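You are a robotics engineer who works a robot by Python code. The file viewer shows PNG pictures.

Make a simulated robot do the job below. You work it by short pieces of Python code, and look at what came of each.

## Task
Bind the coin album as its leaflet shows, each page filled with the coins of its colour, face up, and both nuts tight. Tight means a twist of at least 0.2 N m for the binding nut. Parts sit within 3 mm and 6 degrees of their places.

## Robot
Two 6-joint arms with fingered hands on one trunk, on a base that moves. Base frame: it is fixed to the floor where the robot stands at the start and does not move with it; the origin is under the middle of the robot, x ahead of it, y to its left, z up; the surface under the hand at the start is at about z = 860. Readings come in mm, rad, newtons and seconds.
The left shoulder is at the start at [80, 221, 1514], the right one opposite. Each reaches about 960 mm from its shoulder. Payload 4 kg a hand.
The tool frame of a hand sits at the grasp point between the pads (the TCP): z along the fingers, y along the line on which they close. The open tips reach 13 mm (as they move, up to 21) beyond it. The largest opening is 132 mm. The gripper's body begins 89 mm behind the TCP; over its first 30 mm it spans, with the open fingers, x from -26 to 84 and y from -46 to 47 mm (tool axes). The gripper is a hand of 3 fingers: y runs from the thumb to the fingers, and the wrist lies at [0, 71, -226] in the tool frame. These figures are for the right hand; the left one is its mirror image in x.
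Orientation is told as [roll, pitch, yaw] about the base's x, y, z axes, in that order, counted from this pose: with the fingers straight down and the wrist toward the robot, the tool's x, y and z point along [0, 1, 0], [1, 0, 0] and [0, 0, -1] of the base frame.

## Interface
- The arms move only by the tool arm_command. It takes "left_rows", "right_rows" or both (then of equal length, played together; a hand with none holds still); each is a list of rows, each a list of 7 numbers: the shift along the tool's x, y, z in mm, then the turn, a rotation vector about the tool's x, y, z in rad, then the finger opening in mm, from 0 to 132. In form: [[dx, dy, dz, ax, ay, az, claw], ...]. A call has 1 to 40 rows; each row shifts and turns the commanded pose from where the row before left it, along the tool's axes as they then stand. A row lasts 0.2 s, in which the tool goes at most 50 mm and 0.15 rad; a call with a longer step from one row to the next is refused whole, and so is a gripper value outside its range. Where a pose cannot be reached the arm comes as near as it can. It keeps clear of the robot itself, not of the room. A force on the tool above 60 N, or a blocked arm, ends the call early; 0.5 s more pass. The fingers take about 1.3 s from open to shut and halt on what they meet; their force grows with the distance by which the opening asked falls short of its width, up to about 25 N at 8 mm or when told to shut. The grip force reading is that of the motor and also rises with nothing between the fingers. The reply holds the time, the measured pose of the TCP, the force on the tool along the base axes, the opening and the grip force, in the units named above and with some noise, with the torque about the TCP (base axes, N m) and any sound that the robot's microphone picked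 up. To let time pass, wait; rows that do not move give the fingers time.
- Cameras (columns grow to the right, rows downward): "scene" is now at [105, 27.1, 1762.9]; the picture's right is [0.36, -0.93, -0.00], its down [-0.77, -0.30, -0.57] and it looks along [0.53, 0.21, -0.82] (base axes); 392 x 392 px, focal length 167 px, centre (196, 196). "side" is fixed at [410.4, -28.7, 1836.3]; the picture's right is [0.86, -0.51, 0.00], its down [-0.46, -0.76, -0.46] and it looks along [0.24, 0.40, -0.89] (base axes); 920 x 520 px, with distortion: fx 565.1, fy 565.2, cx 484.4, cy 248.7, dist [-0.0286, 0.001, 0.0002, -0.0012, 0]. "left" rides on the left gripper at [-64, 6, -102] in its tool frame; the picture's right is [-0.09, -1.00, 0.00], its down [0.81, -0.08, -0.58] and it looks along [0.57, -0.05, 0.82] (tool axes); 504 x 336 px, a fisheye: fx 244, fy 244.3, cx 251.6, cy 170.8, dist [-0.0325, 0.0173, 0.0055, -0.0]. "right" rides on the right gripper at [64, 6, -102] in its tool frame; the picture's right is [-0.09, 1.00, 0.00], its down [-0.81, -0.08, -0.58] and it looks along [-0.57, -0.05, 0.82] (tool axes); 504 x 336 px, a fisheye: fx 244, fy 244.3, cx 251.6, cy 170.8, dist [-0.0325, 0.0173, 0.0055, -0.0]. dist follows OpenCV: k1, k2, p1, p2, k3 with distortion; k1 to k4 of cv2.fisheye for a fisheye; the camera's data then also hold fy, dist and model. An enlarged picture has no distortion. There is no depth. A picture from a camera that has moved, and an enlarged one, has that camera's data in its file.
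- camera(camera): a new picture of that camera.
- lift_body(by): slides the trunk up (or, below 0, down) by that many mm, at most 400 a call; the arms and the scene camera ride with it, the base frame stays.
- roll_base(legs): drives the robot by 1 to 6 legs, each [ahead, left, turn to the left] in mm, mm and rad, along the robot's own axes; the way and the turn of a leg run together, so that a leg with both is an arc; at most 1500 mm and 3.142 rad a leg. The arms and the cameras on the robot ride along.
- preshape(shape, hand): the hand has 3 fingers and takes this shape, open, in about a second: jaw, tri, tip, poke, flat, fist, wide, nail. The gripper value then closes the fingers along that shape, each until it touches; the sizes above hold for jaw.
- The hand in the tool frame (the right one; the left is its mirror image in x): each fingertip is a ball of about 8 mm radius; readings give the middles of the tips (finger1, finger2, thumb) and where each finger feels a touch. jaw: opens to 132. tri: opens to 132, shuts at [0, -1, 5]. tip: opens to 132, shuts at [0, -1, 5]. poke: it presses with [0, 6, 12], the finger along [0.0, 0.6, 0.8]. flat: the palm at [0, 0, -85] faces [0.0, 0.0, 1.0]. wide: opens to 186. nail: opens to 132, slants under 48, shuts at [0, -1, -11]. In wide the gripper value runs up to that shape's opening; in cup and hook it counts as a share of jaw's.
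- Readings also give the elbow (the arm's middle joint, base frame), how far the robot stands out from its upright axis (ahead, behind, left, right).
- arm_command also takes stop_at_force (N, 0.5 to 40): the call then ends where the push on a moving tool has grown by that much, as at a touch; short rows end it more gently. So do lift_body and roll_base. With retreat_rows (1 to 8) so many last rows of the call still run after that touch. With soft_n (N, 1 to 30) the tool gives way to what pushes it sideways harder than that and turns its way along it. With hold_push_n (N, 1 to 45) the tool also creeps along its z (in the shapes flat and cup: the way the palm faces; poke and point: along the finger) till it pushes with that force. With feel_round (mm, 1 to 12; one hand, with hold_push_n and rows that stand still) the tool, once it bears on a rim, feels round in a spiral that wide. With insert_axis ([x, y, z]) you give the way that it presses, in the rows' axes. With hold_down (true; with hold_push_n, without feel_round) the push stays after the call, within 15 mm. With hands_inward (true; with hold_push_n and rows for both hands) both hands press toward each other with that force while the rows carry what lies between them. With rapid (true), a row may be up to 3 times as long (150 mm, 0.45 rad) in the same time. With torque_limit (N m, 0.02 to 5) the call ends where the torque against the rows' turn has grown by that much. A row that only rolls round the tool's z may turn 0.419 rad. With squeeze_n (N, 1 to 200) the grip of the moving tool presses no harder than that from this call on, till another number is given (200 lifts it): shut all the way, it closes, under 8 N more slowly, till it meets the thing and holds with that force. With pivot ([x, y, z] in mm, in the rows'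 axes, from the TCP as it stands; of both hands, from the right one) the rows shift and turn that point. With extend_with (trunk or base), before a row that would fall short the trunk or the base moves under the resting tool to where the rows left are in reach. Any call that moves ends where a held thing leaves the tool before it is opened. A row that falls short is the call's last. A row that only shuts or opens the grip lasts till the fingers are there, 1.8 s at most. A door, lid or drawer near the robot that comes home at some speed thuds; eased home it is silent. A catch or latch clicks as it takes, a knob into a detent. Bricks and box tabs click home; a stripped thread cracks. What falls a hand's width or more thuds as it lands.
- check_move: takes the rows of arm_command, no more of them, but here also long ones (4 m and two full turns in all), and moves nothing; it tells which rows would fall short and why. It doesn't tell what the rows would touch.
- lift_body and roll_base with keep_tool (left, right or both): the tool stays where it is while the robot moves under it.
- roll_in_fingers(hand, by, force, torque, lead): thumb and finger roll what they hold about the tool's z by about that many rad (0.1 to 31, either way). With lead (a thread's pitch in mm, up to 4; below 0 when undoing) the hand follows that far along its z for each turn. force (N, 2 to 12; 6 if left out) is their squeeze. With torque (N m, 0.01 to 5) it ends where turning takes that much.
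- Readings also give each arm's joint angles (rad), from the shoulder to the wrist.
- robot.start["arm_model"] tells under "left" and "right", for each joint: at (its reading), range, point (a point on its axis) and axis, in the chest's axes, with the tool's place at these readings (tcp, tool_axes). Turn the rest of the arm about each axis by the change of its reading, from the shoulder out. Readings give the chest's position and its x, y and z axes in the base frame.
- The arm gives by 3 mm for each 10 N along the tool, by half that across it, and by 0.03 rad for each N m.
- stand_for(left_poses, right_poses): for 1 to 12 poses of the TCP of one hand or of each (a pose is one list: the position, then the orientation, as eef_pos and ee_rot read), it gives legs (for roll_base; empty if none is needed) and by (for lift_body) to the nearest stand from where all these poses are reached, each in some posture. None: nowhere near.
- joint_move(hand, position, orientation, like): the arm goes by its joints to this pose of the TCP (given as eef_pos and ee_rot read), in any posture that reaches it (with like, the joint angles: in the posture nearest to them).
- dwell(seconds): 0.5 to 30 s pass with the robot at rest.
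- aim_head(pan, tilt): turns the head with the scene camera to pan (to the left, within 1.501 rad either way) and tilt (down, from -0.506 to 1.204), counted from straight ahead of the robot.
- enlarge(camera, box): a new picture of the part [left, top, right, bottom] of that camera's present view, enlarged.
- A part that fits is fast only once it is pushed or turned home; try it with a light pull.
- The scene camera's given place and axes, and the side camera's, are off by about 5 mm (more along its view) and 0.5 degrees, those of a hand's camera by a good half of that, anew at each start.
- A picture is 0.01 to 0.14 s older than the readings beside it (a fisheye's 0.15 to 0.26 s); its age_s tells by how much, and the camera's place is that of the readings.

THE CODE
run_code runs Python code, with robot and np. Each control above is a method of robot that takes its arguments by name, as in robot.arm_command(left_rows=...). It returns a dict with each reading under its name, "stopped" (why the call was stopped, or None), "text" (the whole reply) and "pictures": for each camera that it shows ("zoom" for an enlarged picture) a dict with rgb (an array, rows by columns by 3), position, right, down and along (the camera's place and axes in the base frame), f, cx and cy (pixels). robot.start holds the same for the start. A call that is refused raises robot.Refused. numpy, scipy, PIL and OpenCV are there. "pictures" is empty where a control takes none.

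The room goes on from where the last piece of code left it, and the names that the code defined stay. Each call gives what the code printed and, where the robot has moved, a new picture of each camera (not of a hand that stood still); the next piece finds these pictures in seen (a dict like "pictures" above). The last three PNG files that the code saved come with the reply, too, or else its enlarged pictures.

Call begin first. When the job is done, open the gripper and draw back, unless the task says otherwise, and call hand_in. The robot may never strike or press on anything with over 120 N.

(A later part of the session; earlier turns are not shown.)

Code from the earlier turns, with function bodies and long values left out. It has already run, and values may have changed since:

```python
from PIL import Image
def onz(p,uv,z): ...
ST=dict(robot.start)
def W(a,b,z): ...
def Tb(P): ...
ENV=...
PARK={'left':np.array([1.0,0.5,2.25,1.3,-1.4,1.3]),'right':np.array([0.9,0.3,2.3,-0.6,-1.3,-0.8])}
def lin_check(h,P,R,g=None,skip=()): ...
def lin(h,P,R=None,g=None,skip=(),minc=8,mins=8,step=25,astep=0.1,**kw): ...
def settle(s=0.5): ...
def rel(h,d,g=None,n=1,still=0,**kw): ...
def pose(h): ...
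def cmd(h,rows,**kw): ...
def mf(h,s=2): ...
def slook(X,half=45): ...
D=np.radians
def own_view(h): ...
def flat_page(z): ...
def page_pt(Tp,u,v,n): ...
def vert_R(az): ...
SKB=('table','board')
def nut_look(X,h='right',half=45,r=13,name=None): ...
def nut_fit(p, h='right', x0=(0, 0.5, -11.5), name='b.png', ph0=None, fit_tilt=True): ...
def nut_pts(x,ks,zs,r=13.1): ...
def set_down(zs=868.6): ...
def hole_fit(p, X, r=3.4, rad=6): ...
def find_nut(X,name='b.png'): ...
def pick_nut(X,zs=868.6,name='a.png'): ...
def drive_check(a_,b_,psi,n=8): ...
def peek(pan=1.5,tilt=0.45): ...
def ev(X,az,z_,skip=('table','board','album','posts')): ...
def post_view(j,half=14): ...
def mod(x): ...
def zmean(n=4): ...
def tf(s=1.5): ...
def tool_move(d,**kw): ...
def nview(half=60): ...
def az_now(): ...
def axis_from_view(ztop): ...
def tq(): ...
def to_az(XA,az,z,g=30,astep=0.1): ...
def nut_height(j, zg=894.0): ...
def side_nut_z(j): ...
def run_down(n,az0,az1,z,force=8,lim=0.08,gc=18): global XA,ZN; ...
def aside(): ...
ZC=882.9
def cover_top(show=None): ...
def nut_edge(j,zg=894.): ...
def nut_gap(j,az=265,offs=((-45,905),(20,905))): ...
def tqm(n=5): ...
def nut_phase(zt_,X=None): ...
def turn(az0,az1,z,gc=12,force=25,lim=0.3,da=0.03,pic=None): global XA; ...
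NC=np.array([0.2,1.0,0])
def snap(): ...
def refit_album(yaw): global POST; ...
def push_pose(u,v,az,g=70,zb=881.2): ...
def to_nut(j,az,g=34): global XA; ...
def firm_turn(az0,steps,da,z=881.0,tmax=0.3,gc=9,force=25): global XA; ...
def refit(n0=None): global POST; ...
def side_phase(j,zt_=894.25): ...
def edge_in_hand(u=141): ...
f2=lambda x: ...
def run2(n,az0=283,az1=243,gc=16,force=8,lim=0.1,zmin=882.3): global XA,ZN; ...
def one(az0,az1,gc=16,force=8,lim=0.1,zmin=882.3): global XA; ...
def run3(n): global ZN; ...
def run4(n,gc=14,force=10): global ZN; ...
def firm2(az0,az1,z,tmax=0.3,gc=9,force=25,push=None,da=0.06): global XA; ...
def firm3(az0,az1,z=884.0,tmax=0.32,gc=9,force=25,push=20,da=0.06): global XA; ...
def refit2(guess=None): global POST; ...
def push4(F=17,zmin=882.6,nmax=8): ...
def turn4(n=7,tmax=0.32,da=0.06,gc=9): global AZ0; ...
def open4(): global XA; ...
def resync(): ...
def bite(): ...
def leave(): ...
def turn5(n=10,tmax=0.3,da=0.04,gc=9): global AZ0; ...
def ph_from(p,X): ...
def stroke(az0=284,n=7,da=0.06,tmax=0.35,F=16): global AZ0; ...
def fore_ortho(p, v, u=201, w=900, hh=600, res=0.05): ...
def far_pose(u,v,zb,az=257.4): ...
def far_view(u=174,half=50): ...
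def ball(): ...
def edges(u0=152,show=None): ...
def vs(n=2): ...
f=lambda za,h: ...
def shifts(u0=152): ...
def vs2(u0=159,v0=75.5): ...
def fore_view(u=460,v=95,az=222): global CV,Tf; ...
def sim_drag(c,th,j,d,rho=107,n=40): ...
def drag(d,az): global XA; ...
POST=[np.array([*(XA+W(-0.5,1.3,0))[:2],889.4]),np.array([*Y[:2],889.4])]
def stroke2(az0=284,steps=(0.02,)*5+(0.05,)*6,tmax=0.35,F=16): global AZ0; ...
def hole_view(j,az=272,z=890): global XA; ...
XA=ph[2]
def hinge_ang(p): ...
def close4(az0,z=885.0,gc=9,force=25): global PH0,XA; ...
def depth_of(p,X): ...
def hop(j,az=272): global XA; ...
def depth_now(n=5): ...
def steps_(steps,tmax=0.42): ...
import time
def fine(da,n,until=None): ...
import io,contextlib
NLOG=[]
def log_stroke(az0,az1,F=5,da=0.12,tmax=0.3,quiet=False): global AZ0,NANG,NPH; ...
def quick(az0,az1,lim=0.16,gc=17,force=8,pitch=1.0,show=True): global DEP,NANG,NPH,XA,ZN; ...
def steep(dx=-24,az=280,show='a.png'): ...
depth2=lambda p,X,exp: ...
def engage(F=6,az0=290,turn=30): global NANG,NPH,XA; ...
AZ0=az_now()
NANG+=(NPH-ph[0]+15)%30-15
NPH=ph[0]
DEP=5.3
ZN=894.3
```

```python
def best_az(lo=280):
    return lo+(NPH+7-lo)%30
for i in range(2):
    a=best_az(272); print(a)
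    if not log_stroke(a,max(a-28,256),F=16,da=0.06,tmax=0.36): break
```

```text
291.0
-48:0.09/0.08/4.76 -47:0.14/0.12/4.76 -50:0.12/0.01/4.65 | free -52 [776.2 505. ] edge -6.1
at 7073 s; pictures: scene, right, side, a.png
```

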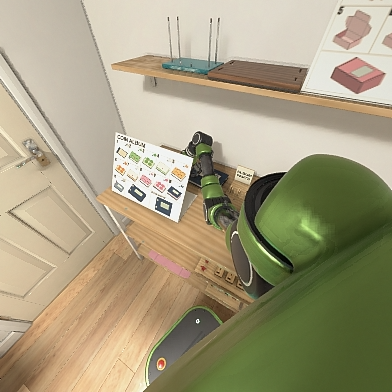

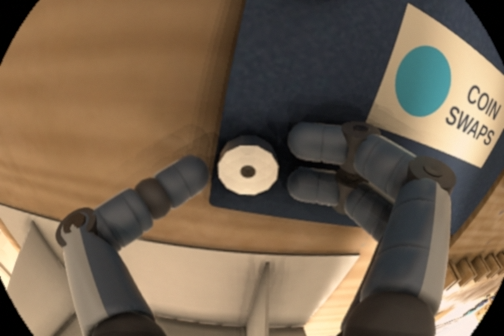

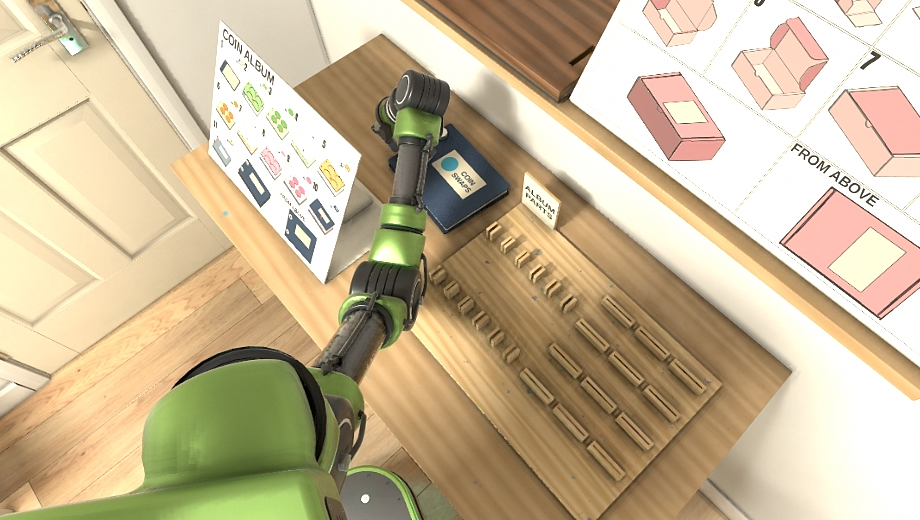

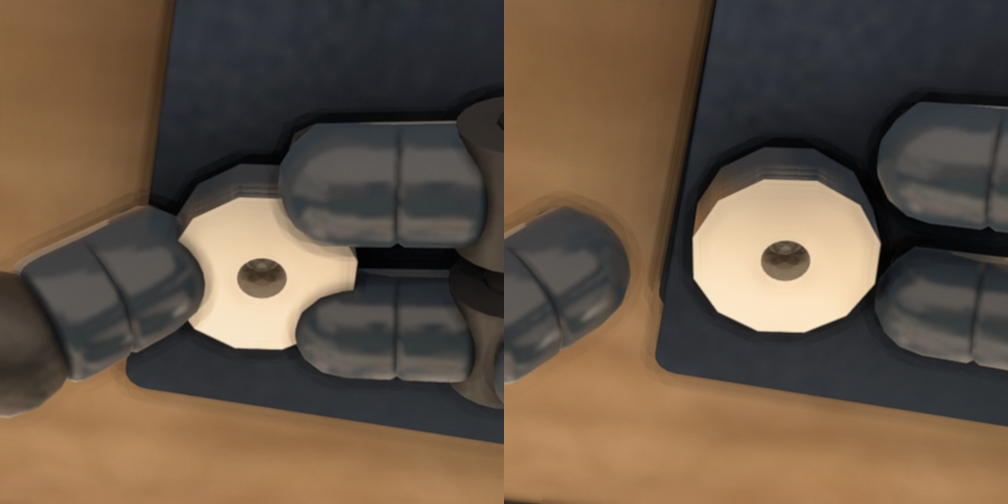

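```python
print(Tb(zmean(3)),mf('right',1)); rel('right',[0,0,6],n=2); settle(); resync()
def log_stroke(az0,az1,F=5,da=0.12,tmax=0.3,z=885.3):
    global AZ0,NANG,NPH
    for k in range(3):
        with contextlib.redirect_stdout(io.StringIO()): resync(); close4(az0,z)
        if bite() and ST['right_gripper_force']>15 and min(t[2] for t in ST['right_touch'][:2])>-5.8: break
        print('no bite, again',ST['right_width'],ST['right_gripper_force'],ST['right_touch']); cmd('right',[[0,0,0,0,0,0,g] for g in(24,35,35)])
    else: return False
    with contextlib.redirect_stdout(io.StringIO()): push4(F=F,nmax=12,zmin=884)
    snap(); AZ0=az_now(); X=np.array([*XA[:2],ZN]); n=int(np.ceil(abs(D(az0-az1))/da)); d=D(az0-az1)/n; out=[]; ok=True
    def book(ph):
        global NANG,NPH
        NANG+=(NPH-ph+15)%30-15; NPH=ph
    book(ph_from(nview(60),X)[0])
    for i in range(n if bite() and ST['right_eef_pos'][2]>884 else 0):
        r=cmd('right',[[0,0,0,0,0,d/3,9]]*3,torque_limit=min(0.45,tmax),pivot=[*map(float,NC)]); snd=[l for l in r['text'].split('\n') if 'sound' in l or 'hear' in l or 'crack' in l]
        T1=-tq()[2]; T=-tqm(2)[2]; p=nview(60); book(ph_from(p,X)[0]); dp=depth_of(p,X)[0]; NLOG.append((NANG,T,dp,az_now(),np.sign(d))); out.append('%.0f:%.2f/%.2f/%.2f'%(NANG,T1,T,dp))
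        if snd: print(snd)
        if abs(T)>tmax or r['stopped'] or snd or ST['right_width']<14 or ST['right_eef_pos'][2]<884 or not bite(): ok=False; print('halt',ST['right_width'],ST['right_eef_pos'][2],ST['right_touch']); break
    with contextlib.redirect_stdout(io.StringIO()): open4(); resync()
    book(nut_phase(ZN,XA)[0]); print(' '.join(out),'| free %.0f'%NANG,Tb(XA)[:2].round(1),'edge %.1f'%hinge_ang(nview(60))); return ok
log_stroke(284,260,F=14,da=0.06,tmax=0.36)
```

```text
[775.207 508.541 880.   ] [ 0.33  -0.703  3.34 ]
no bite, again 23.4 25.4 [[7.7, 9.9, -7.2], [-7.1, 4.4, -8.1], [0.0, -13.3, -10.1]]
Traceback (most recent call last):
  File "code499", line 22, in <module>
    log_stroke(284,260,F=14,da=0.06,tmax=0.36)
    ~~~~~~~~~~^^^^^^^^^^^^^^^^^^^^^^^^^^^^^^^^
  File "code499", line 5, in log_stroke
    with contextlib.redirect_stdout(io.StringIO()): resync(); close4(az0,z)
                                                              ~~~~~~^^^^^^^
  File "code469", line 7, in close4
    XA=nut_phase(ZN,XA)[2]; to_az(XA,az0,z,g=35); settle(); resync(); PH0=nut_phase(ZN,XA); P,R=pose('right'); e=PH0[2]-(P+R@NC)
                            ~~~~~^^^^^^^^^^^^^^^
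  File "code364", line 10, in to_az
    if r['stopped'] or 'out of reach' in r['text']: raise Exception(r['text'])
                                                    ^^^^^^^^^^^^^^^^^^^^^^^^^^
Exception: t: 7126.8
left_eef_pos: [-462.1, 651.7, 1260.0]
left_ee_rot: [-1.541, 0.116, -2.797]
left_contact_force: [-0.7, -1.4, 0.8]
left_wrist_torque: [-0.05, 0.0, 0.03]
left_width: 30.3
left_gripper_force: 0.0
left_shape: jaw
left_fingertips: [[-12.6, 23.0, 5.0], [11.9, 22.8, 5.3], [0.4, -24.7, 3.7]]
left_joint angles: [1.004, 0.508, 0.0, 2.251, 1.299, -1.407, 1.311]
left_elbow: [-325.2, 308.8, 959.1]
right_eef_pos: [640.1, 656.6, 878.8]
right_ee_rot: [-0.011, -0.006, -1.098]
right_contact_force: [0.8, -0.7, 2.8]
right_wrist_torque: [-0.05, -0.05, -0.02]
right_width: 35.0
right_gripper_force: 0.0
right_shape: nail
right_fingertips: [[12.0, 23.6, -11.5], [-11.8, 25.9, -11.7], [0.2, -26.4, -12.4]]
right_joint angles: [0.606, 0.703, 0.0, 1.279, 0.637, -1.662, 2.133]
right_elbow: [461.0, 345.2, 1003.6]
right joints allow a turn about the tool's z of: [0.873, -0.698]
trunk travel left (down, up): [-518.0, 322.0]
robot x, y, heading: [53.1, 77.2, 1.477]
stands out: [706.0, 290.0, 615.0, 626.0]
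chest position: [57.8, 81.6, 1265.6]
chest axes: [[0.098, 0.9952, -0.0024], [-0.9952, 0.098, -0.0001], [0.0001, 0.0024, 1.0]]
head pan, tilt: [-0.75, 0.852]
stops so far: 1
stopped in row 3 (right hand): the held thing left the tool; the commanded pose is now the measured one
at 7127 s; pictures: scene, right, side, 9980_zoom.png, 9997_zoom.png, 10005_zoom.png
```

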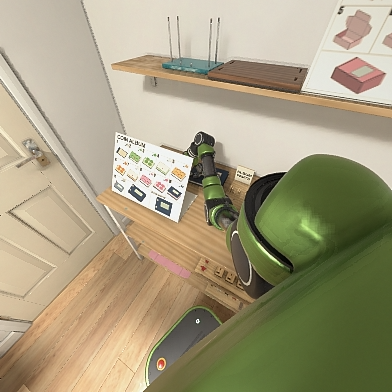

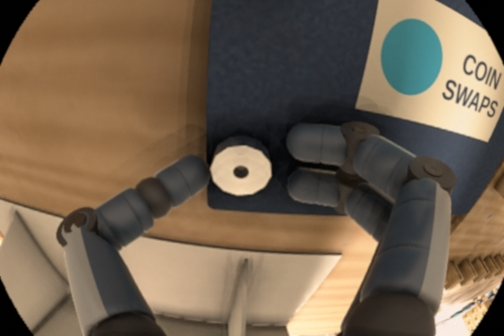

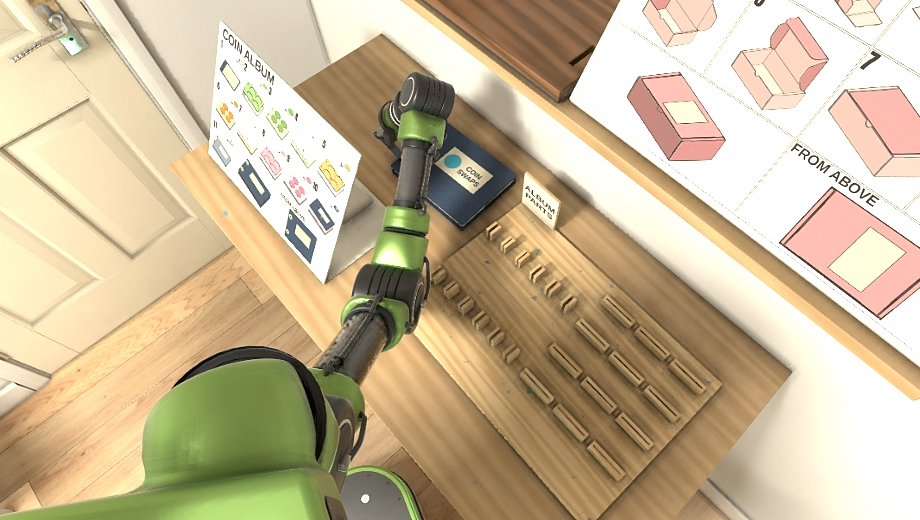

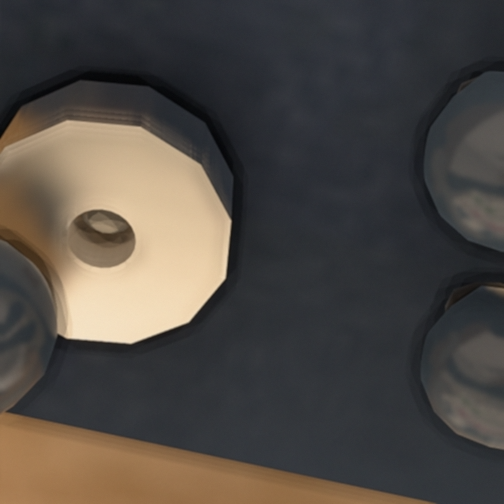

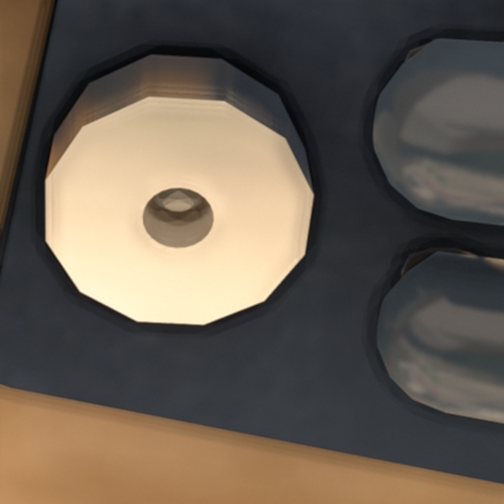

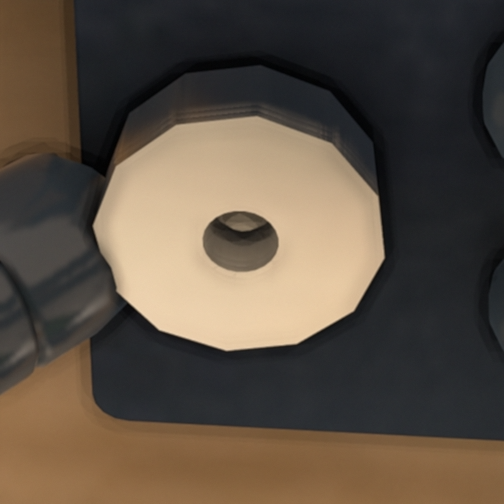

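```python
resync(); rel('right',[0,0,24],n=8); settle(); resync(); print(Tb(pose('right')[0]),mf('right',1))
leave(); pf=slook(W(815,450,880),70); Image.fromarray(pf['rgb']).save('a.png')
```

```text
[771.982 494.199 901.5  ] [-0.048  0.103  0.02 ]
((39.2, 'leaflet'), 414.6, 0.32)
((24.9, 'posts'), 414.8, 0.24)
((26.6, 'blocks'), 415.9, 0.15)
((22.9, 'blocks'), 416.6, 0.14)
at 7146 s; pictures: scene, right, side, a.png
```

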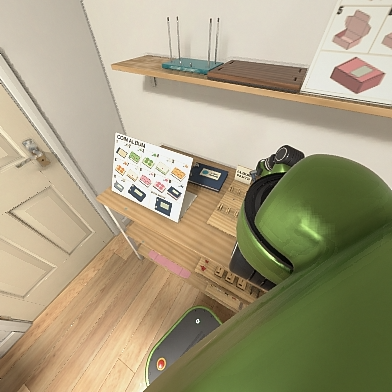

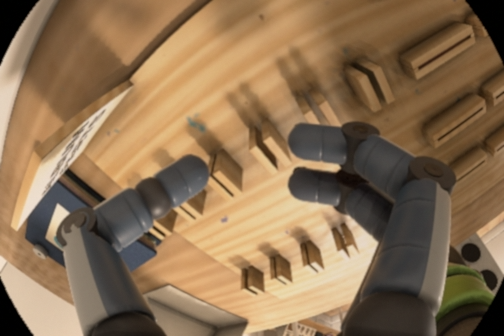

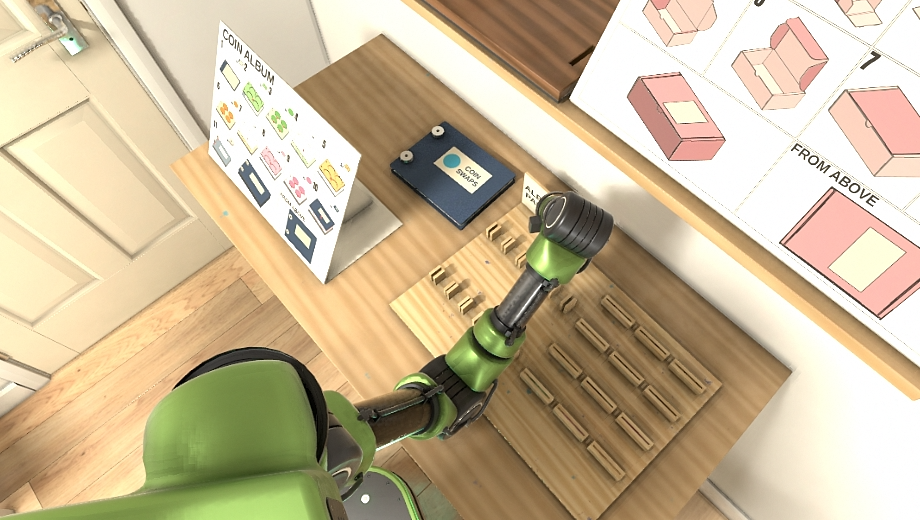

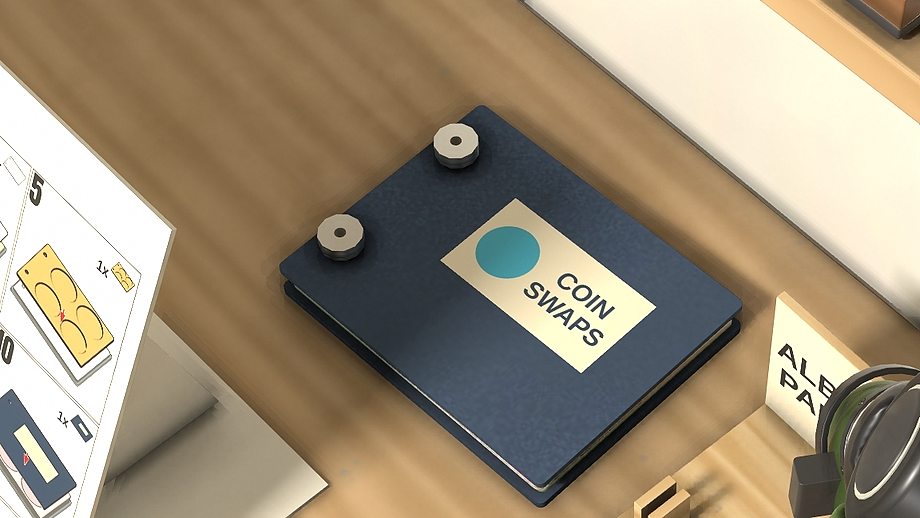

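```python
refit2([onz(pf,np.array(u_),894.15)[0] for u_ in((340.,233.),(456.,141.))]); cover_top(); side_phase(0); side_phase(1)
print('near nut before: world phase',NPH,'at angle',NANG)
fore_view(u=440,v=40,az=230)
Image.fromarray(own_view('right')['rgb']).resize((900,900)).save('a.png')
```

```text
[[771.6, 503.0, 889.4], [861.9, 506.9, 889.4]] spacing 90.29 yaw 2.48 centre [820.6 417.  860. ]
far edge offset: at holes -0.16, middle 0.71, fore 1.74; turn 0.57 deg (rms 0.07) | hinge offset -0.08 turn 0.24
phase 29.6 on album 27.1
phase 2.4 on album 29.9
near nut before: world phase 18.7 at angle -51.90000000000039
Traceback (most recent call last):
  File "code501", line 3, in <module>
    fore_view(u=440,v=40,az=230)
    ~~~~~~~~~^^^^^^^^^^^^^^^^^^^
  File "code455", line 9, in fore_view
    print(lin('right',P,R,35,skip=SKB,step=20)); settle(); resync()
          ~~~^^^^^^^^^^^^^^^^^^^^^^^^^^^^^^^^^
  File "code41", line 12, in lin
    if c[0][0]<minc or c[1]<mins or c[2]<0.02: raise Exception('lin check %s'%(c,))
                                               ^^^^^^^^^^^^^^^^^^^^^^^^^^^^^^^^^^^^
Exception: lin check ((6.6, 'sign'), 423.3, 0.18)
at 7146 s; pictures: 10038_zoom.png, 10039_zoom.png, 10040_zoom.png
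```

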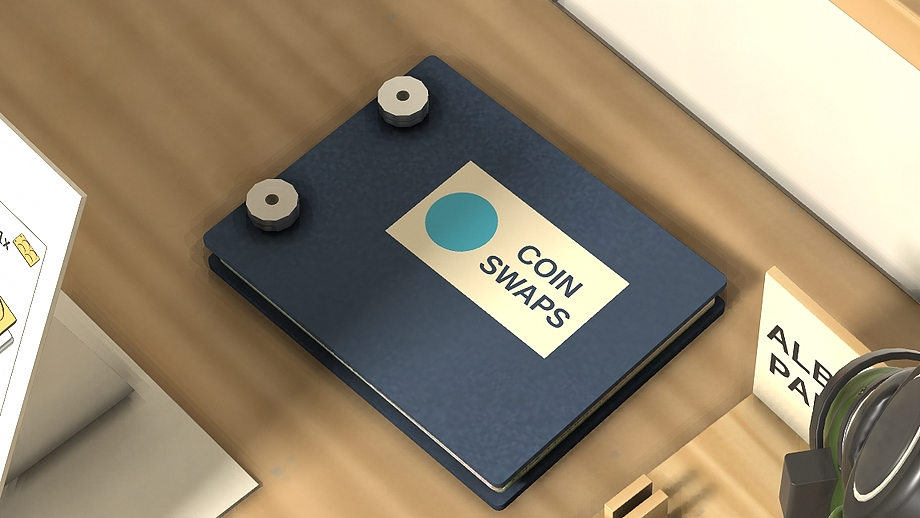

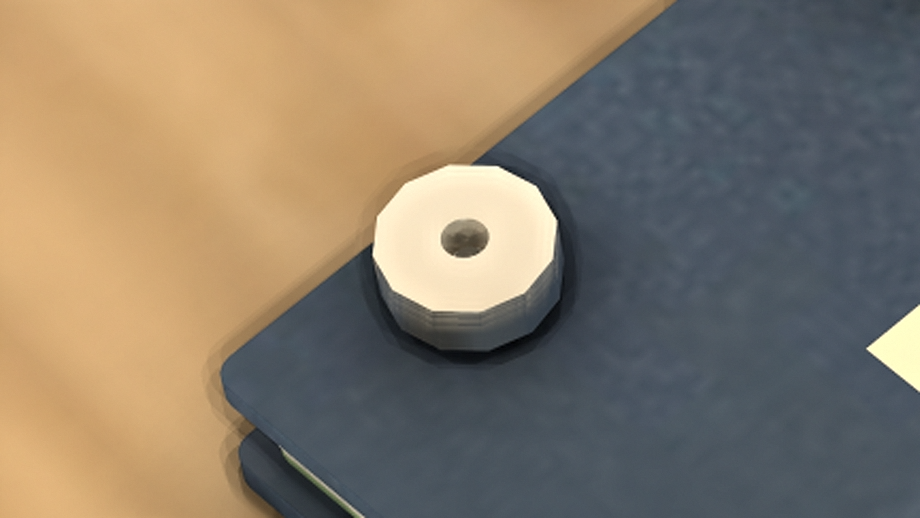

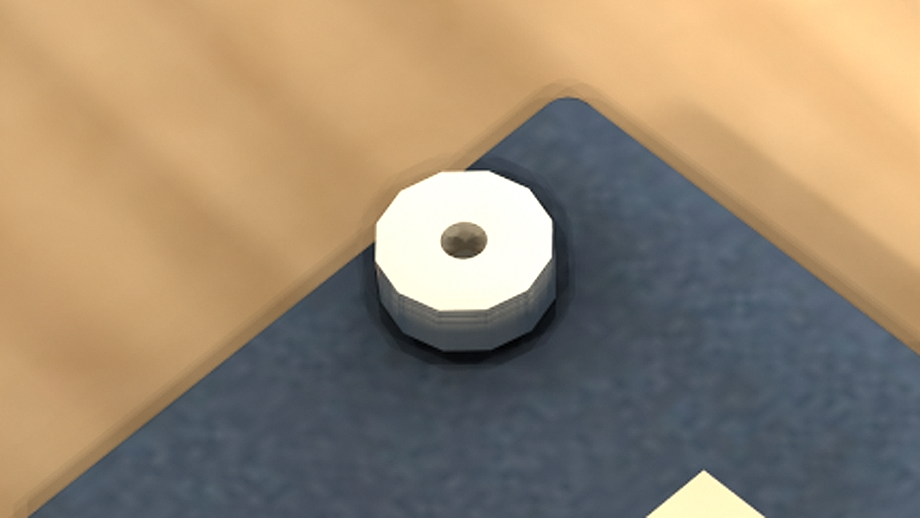

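```python
def open4():
    global XA
    for k in range(6):
        Fz=settle(1)['right_mean force'][2]
        if Fz<4.5: break
        rel('right',[0,0,(Fz-2.5)*0.45],n=3)
    cmd('right',[[0,0,0,0,0,0,g] for g in(22,35,35)]); settle()
    for k in range(4):
        resync(); z=pose('right')[0][2]
        if z>886.5 and settle(1)['right_mean force'][2]<0.8: break
        rel('right',[0,0,max(3,889-z)],n=2); settle()
    P,R=pose('right'); XA=nut_phase(ZN,np.array([*(P+R@NC)[:2],ZN]))[2]; XA=nut_phase(ZN,XA)[2]
    Image.fromarray(nview(75)['rgb']).save('a.png')
ZN=894.3; ENV['album']=([700,305,850],[935,580,884])
print(lin('right',W(770,240,938),vert_R(245),35,skip=SKB,step=20))
to_nut(0,280); resync(); NPH=nut_phase(ZN,XA)[0]; NANG=-56.4; print(NPH)
log_stroke(284,260,F=12,da=0.06,tmax=0.36)
```

```text
((23.5, 'blocks'), 416.2, 0.14)
(29.6, 0.013) [772.048 500.313 894.3  ]
29.6
w 16.4 g 23.5 y [17.5, 16.4, -14.6] z [-11.1, -11.2, -15.3] touch [-4.0, -4.1, -5.6] F [  0.1   0.9 -13.8] Tz -0.02 az 284.0
-54:0.28/0.26/4.80 -51:0.27/0.26/4.80 -48:0.25/0.28/4.77 -44:0.25/0.27/4.76 -41:0.33/0.30/4.83 -37:0.31/0.28/4.84 -34:0.33/0.30/4.83 | free -35 [773.4 501. ] edge 2.6
at 7223 s; pictures: scene, right, side, a.png
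```

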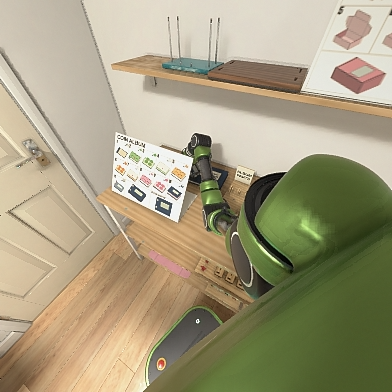

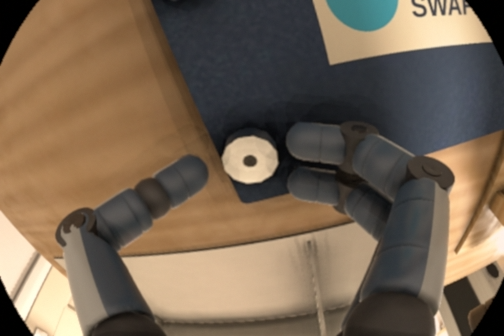

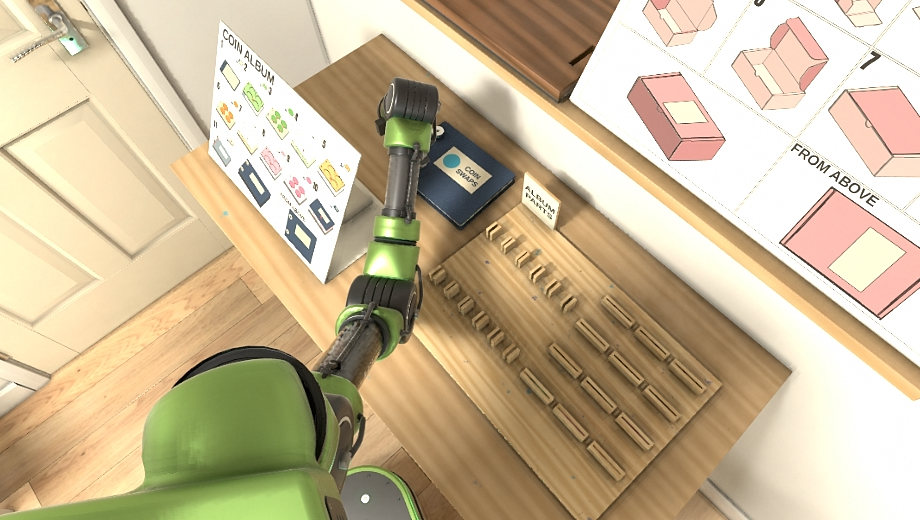

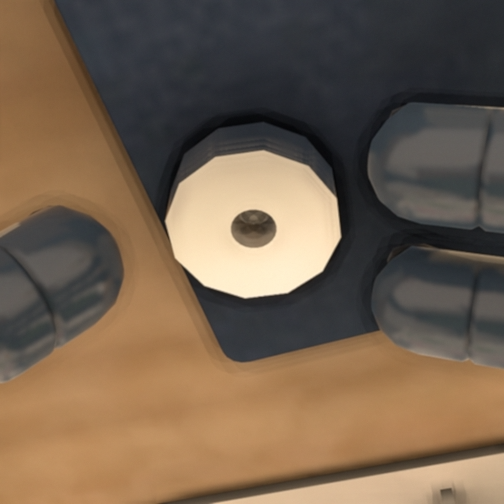

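```python
import inspect
Image.fromarray(robot.camera(camera='side')['pictures']['side']['rgb']).save('a.png')
Image.fromarray(robot.camera(camera='right')['pictures']['right']['rgb']).save('b.png')
Image.fromarray(nview(75)['rgb']).save('c.png')
print(NLOG[-14:])
```

```text
[(np.float64(-59.0000000000004), np.float64(0.155), 4.793, 271.2, np.float64(1.0)), (np.float64(-55.4000000000004), np.float64(0.125), 4.808, 267.1, np.float64(1.0)), (np.float64(-50.7000000000004), np.float64(0.08), 4.831, 262.5, np.float64(1.0)), (np.float64(-47.8000000000004), np.float64(0.13), 4.821, 258.5, np.float64(1.0)), (np.float64(-48.4000000000004), np.float64(0.079), 4.757, 288.2, np.float64(1.0)), (np.float64(-47.4000000000004), np.float64(0.118), 4.758, 284.9, np.float64(1.0)), (np.float64(-49.800000000000395), np.float64(0.005), 4.65, 281.6, np.float64(1.0)), (-53.8, np.float64(0.255), 4.805, 281.0, np.float64(1.0)), (-51.0, np.float64(0.255), 4.798, 277.8, np.float64(1.0)), (-47.5, np.float64(0.28), 4.767, 274.2, np.float64(1.0)), (-44.5, np.float64(0.27), 4.764, 271.0, np.float64(1.0)), (-40.9, np.float64(0.3), 4.826, 267.2, np.float64(1.0)), (-37.3, np.float64(0.28), 4.842, 263.8, np.float64(1.0)), (-34.0, np.float64(0.305), 4.832, 260.5, np.float64(1.0))]
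at 7223 s; pictures: a.png, b.png, c.png
```

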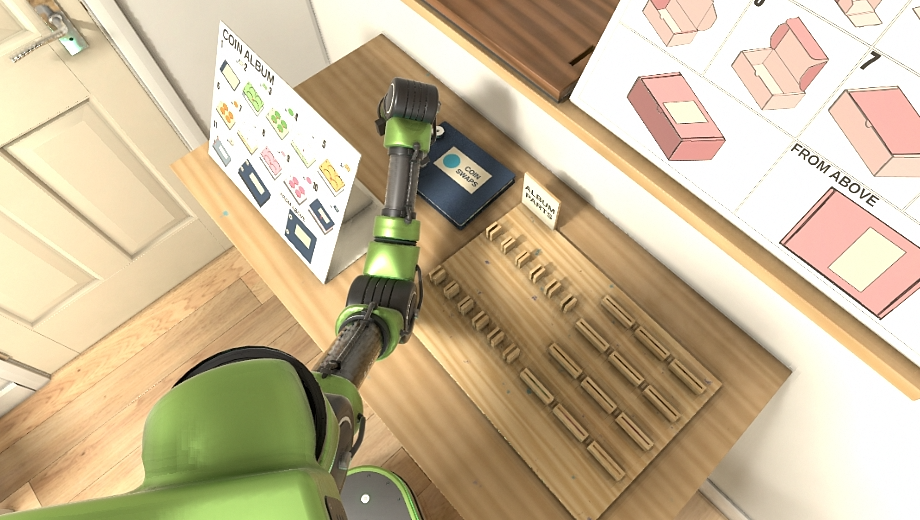

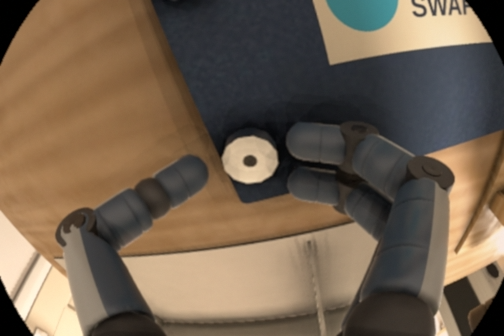

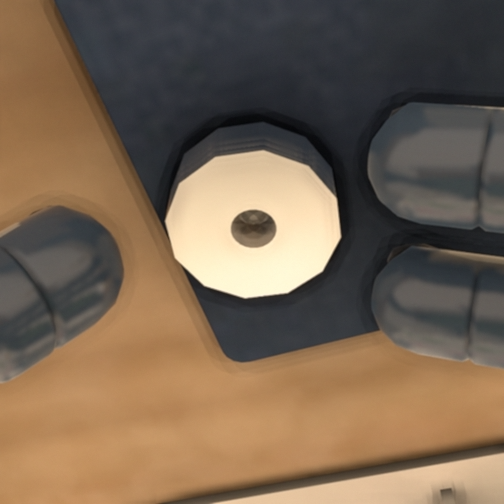

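```python
print(log_stroke(284,262,F=12,da=0.06,tmax=0.37))
print(NANG, Tb(pose('right')[0]).round(1))
```

```text
w 16.4 g 23.4 y [15.2, 15.8, -14.7] z [-11.8, -11.1, -13.7] touch [-5.1, -4.3, -5.9] F [  0.3   5.5 -13.8] Tz -0.03 az 284.2
-34:0.22/0.22/4.77 -34:0.23/0.21/4.76 -34:0.22/0.23/4.80 -34:0.23/0.21/4.80 -33:0.32/0.31/4.79 -30:0.33/0.30/4.81 -27:0.36/0.37/4.79 | free -29 [769.5 498.9] edge 2.9
True
-29.299999999999994 [772.5 505.1 889.7]
at 7285 s; pictures: scene, right, side, a.png
```

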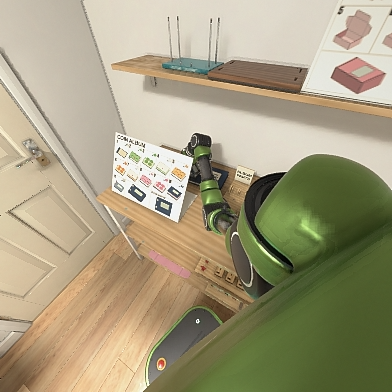

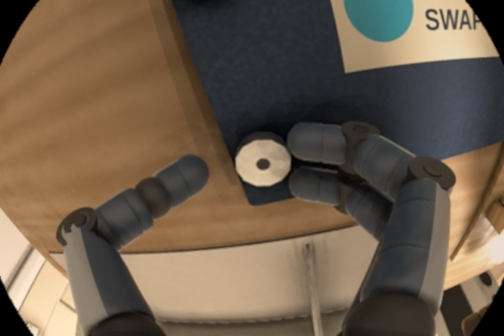

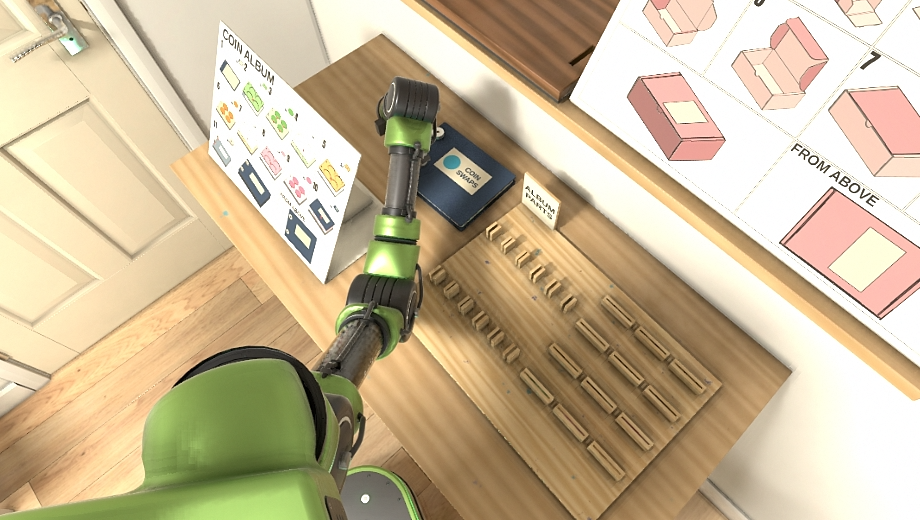

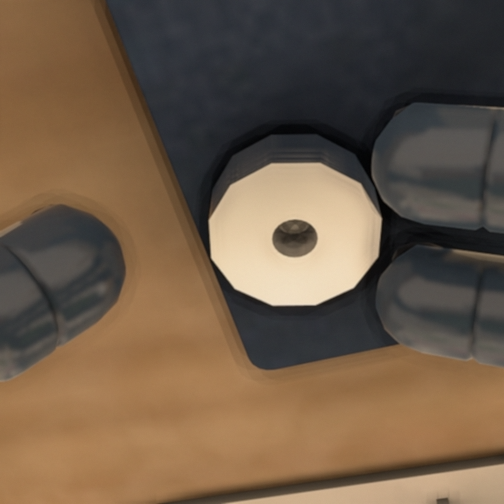

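```python
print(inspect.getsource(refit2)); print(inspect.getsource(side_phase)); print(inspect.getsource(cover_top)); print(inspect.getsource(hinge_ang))
print(Tb(XA), Tb(POST[0]), Tb(POST[1]), mf())
```

```text
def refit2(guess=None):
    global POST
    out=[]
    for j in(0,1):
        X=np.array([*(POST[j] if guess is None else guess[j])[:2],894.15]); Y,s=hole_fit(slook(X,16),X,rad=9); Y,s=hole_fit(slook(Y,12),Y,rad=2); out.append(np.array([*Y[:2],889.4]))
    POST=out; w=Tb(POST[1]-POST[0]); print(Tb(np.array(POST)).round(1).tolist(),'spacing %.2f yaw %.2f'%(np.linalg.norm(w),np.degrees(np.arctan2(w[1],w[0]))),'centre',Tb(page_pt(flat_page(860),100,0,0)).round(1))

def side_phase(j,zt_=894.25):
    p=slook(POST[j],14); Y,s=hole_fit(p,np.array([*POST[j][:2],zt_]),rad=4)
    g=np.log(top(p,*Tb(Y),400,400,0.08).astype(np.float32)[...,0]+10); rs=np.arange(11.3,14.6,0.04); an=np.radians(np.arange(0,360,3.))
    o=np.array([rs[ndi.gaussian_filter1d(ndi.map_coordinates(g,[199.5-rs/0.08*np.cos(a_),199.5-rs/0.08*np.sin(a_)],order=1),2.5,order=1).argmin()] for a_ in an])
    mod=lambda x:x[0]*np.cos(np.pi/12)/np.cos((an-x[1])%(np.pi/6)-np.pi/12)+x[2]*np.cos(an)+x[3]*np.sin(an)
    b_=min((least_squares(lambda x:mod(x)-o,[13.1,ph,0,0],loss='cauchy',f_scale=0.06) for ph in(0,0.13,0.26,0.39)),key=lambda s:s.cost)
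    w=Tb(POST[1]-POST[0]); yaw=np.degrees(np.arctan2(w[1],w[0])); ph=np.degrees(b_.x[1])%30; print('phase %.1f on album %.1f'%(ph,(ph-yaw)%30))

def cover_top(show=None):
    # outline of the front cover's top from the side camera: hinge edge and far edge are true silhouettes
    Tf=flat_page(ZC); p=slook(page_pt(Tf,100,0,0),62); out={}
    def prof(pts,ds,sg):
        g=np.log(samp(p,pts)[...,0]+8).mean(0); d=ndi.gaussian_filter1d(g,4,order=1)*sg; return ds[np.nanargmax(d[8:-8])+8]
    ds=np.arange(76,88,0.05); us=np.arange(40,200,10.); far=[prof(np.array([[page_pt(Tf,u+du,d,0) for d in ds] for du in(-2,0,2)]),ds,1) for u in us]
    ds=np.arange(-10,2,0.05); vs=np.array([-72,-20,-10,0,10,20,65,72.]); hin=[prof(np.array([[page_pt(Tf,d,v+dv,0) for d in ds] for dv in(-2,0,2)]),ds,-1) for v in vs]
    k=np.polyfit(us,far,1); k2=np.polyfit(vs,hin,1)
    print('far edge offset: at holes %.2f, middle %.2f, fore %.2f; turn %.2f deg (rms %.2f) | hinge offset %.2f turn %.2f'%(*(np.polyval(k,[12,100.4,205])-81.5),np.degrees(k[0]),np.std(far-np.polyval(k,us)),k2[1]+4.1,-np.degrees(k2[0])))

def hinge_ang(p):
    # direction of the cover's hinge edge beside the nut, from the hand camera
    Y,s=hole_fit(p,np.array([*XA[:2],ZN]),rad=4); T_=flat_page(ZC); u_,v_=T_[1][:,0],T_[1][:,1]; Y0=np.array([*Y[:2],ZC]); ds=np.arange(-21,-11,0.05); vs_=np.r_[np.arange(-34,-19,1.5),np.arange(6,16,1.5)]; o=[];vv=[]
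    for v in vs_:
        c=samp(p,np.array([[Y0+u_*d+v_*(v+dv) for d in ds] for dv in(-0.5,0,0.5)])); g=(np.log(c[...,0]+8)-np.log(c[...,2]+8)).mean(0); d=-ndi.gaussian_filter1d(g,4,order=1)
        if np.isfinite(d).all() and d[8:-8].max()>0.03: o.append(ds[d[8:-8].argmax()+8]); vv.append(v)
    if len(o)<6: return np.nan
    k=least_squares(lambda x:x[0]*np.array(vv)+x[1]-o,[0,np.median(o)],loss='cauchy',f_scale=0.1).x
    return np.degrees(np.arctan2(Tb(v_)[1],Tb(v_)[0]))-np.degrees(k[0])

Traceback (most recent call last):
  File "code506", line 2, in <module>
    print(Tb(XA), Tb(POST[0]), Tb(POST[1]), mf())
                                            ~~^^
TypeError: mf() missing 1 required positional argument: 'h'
at 7285 s; pictures: none, as the robot has not moved
```

```python
print(Tb(XA), Tb(POST[0]), Tb(POST[1]))
X=np.array([*W(858,504,894.15)[:2],894.15]); p=slook(X,16); Y,s=hole_fit(p,X,rad=9); p=slook(Y,14); Y,s=hole_fit(p,Y,rad=2); print(Tb(Y),s)
Image.fromarray(p['rgb']).save('a.png')
```

```text
[769.512 498.933 894.3  ] [771.648 503.013 889.4  ] [861.858 506.92  889.4  ]
[859.8  504.6  894.15] 78.67855834960938
at 7285 s; pictures: a.png
```

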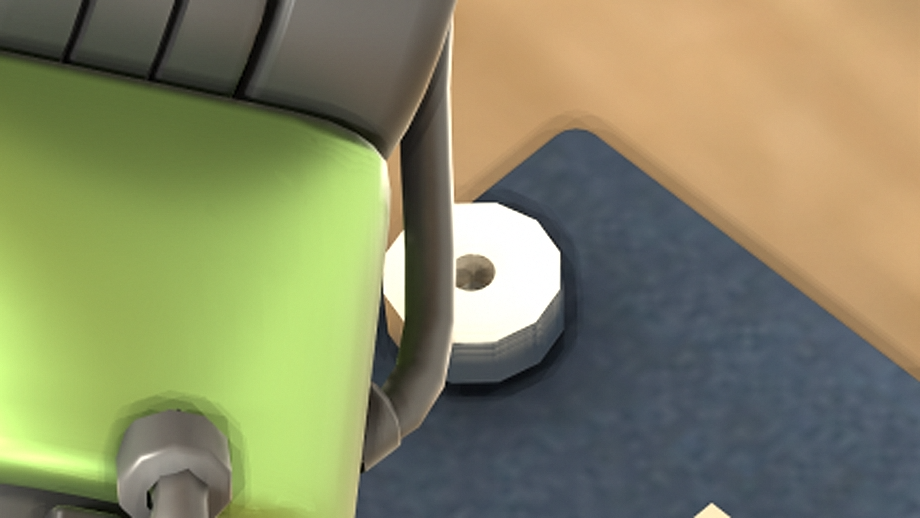

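```python
POST[0]=np.array([*XA[:2],889.4]); POST[1]=np.array([*Y[:2],889.4])
NANG_NEAR=NANG
hop(1)
Image.fromarray(nview(75)['rgb']).save('a.png')
print(settle(1)['right_mean force'])
```

```text
((43.9, 'leaflet'), 415.3, 0.5)
(2.7, 0.015) [859.8 503.2 894.3] [860.  505.6 888.5]
[-0.32, -0.27, -0.06]
at 7304 s; pictures: scene, right, side, a.png
```

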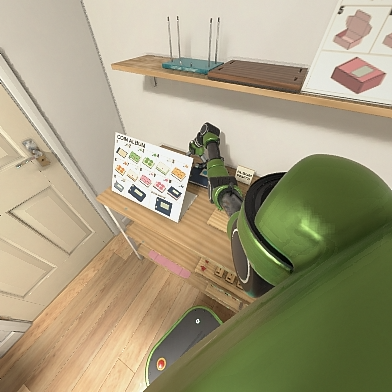

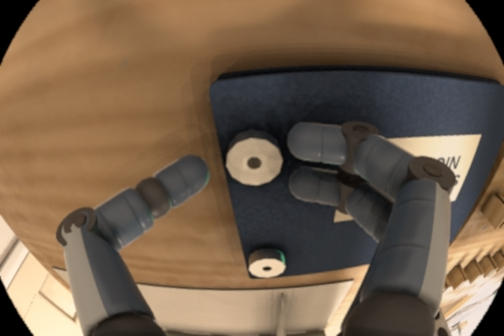

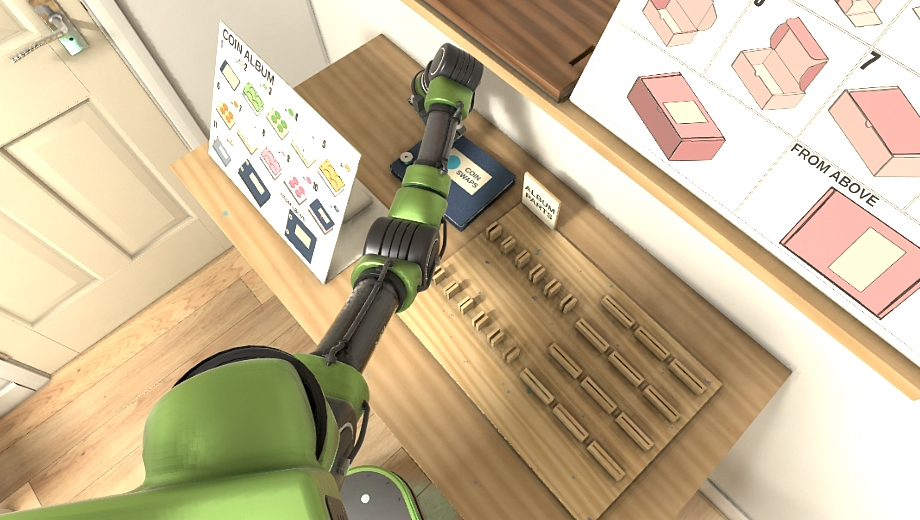

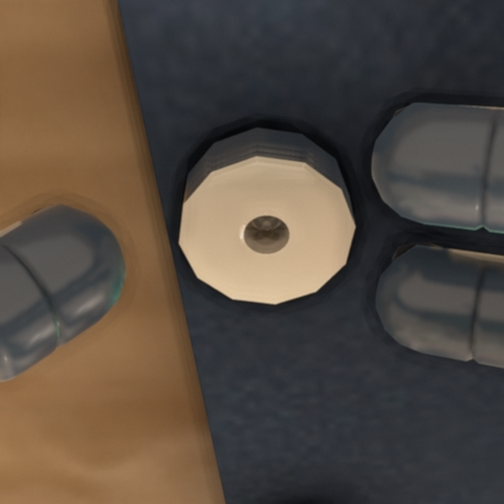

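```python
NPH=nut_phase(ZN,XA)[0]; NANG=0.; NLOG_NEAR=list(NLOG); NLOG=[]
print(log_stroke(284,268,F=12,da=0.05,tmax=0.36))
print(NANG, NPH, Tb(pose('right')[0]).round(1))
```

```text
w 16.7 g 24.7 y [16.1, 16.9, -13.6] z [-11.2, -11.5, -14.8] touch [-4.8, -4.1, -6.8] F [ -1.9   1.8 -13. ] Tz 0.04 az 283.4
0:0.13/0.14/4.74 1:0.24/0.23/4.76 0:0.30/0.29/4.75 2:0.33/0.18/4.76 3:0.31/0.30/4.74 5:0.34/0.27/4.75 | free 5 [859.8 503.2] edge 2.2
True
4.600000000000005 28.0 [861.2 504.2 889.4]
at 7381 s; pictures: scene, right, side, a.png
```

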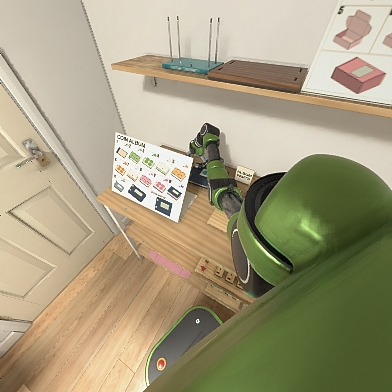

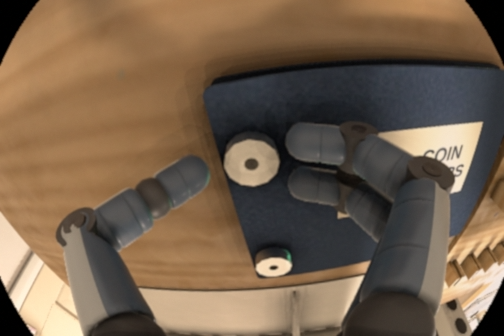

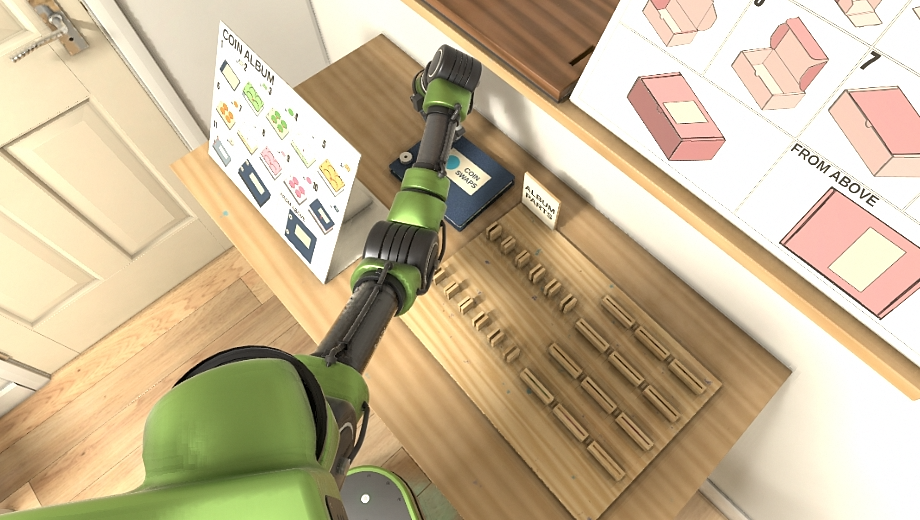

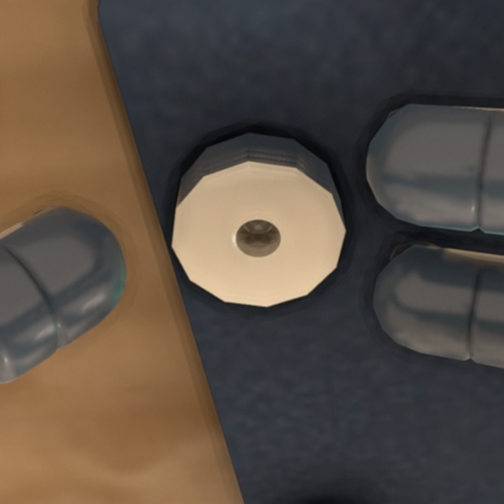

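```python
rel('right',[0,0,6],n=2); settle(); resync(); leave()
refit2([W(770,499,894),W(860,504,894)]); cover_top(); side_phase(0); side_phase(1)
p=slook(page_pt(flat_page(ZC),100,0,0),150); Image.fromarray(p['rgb']).save('a.png')
```

```text
((45.3, 'wall'), 427.4, 0.56)
((22.2, 'posts'), 418.1, 0.24)
((26.4, 'blocks'), 415.6, 0.15)
((22.9, 'blocks'), 416.3, 0.14)
[[768.9, 501.7, 889.4], [859.1, 505.0, 889.4]] spacing 90.26 yaw 2.10 centre [817.2 415.4 860. ]
far edge offset: at holes -0.31, middle 0.33, fore 1.08; turn 0.41 deg (rms 0.07) | hinge offset -0.19 turn 0.12
phase 2.2 on album 0.1
phase 28.2 on album 26.1
at 7396 s; pictures: scene, right, side, a.png
```

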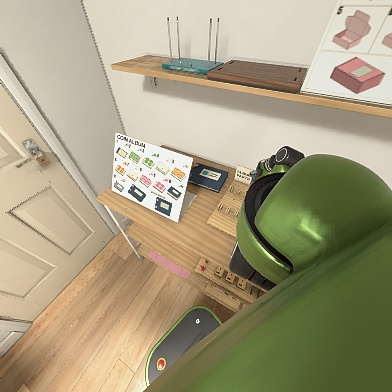

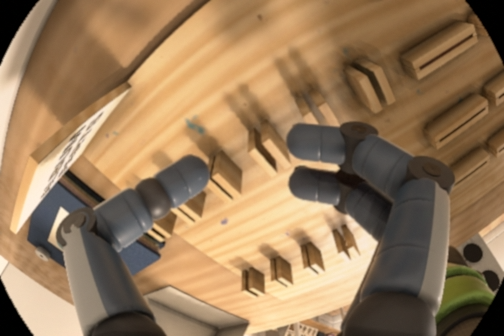

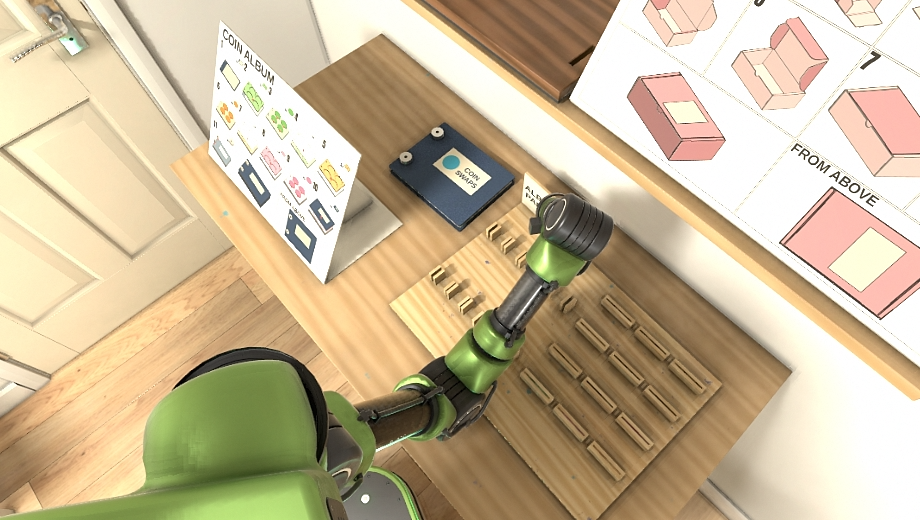

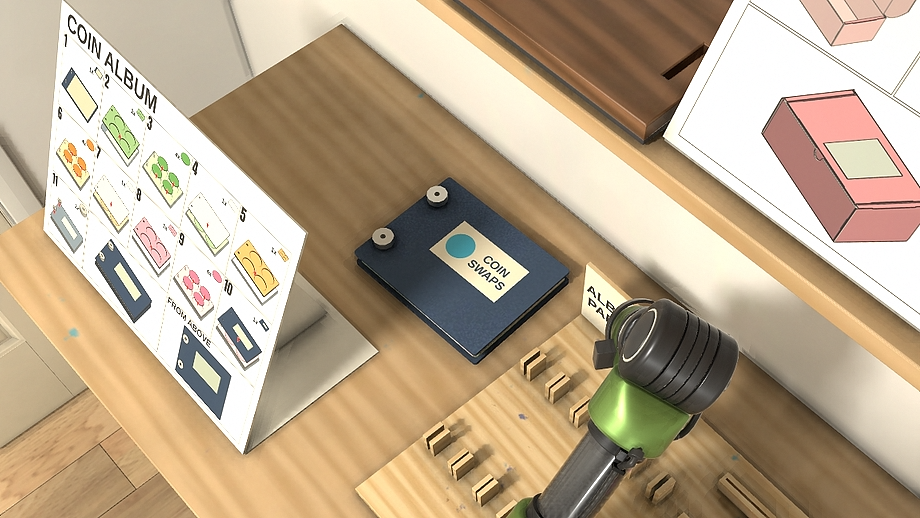

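```python
print(PARK)
for tgt,az in ((W(760,60,990),232),(W(700,0,1000),228),(W(650,0,1020),228)):
    try: print(tgt, lin_check('right',tgt,vert_R(az),132,skip=SKB))
    except Exception as e: print('err',e)
```

```text
{'left': array([ 1.  ,  0.5 ,  2.25,  1.3 , -1.4 ,  1.3 ]), 'right': array([ 0.9,  0.3,  2.3, -0.6, -1.3, -0.8])}
[726.77 230.23 990.  ] ((27.9, 'sign'), 420.9, -0.07)
[ 681.884  158.221 1000.   ] ((29.6, 'blocks'), 419.9, -0.18)
[ 633.178  146.919 1020.   ] ((29.6, 'blocks'), 418.3, -0.28)
at 7396 s; pictures: none, as the robot has not moved
```

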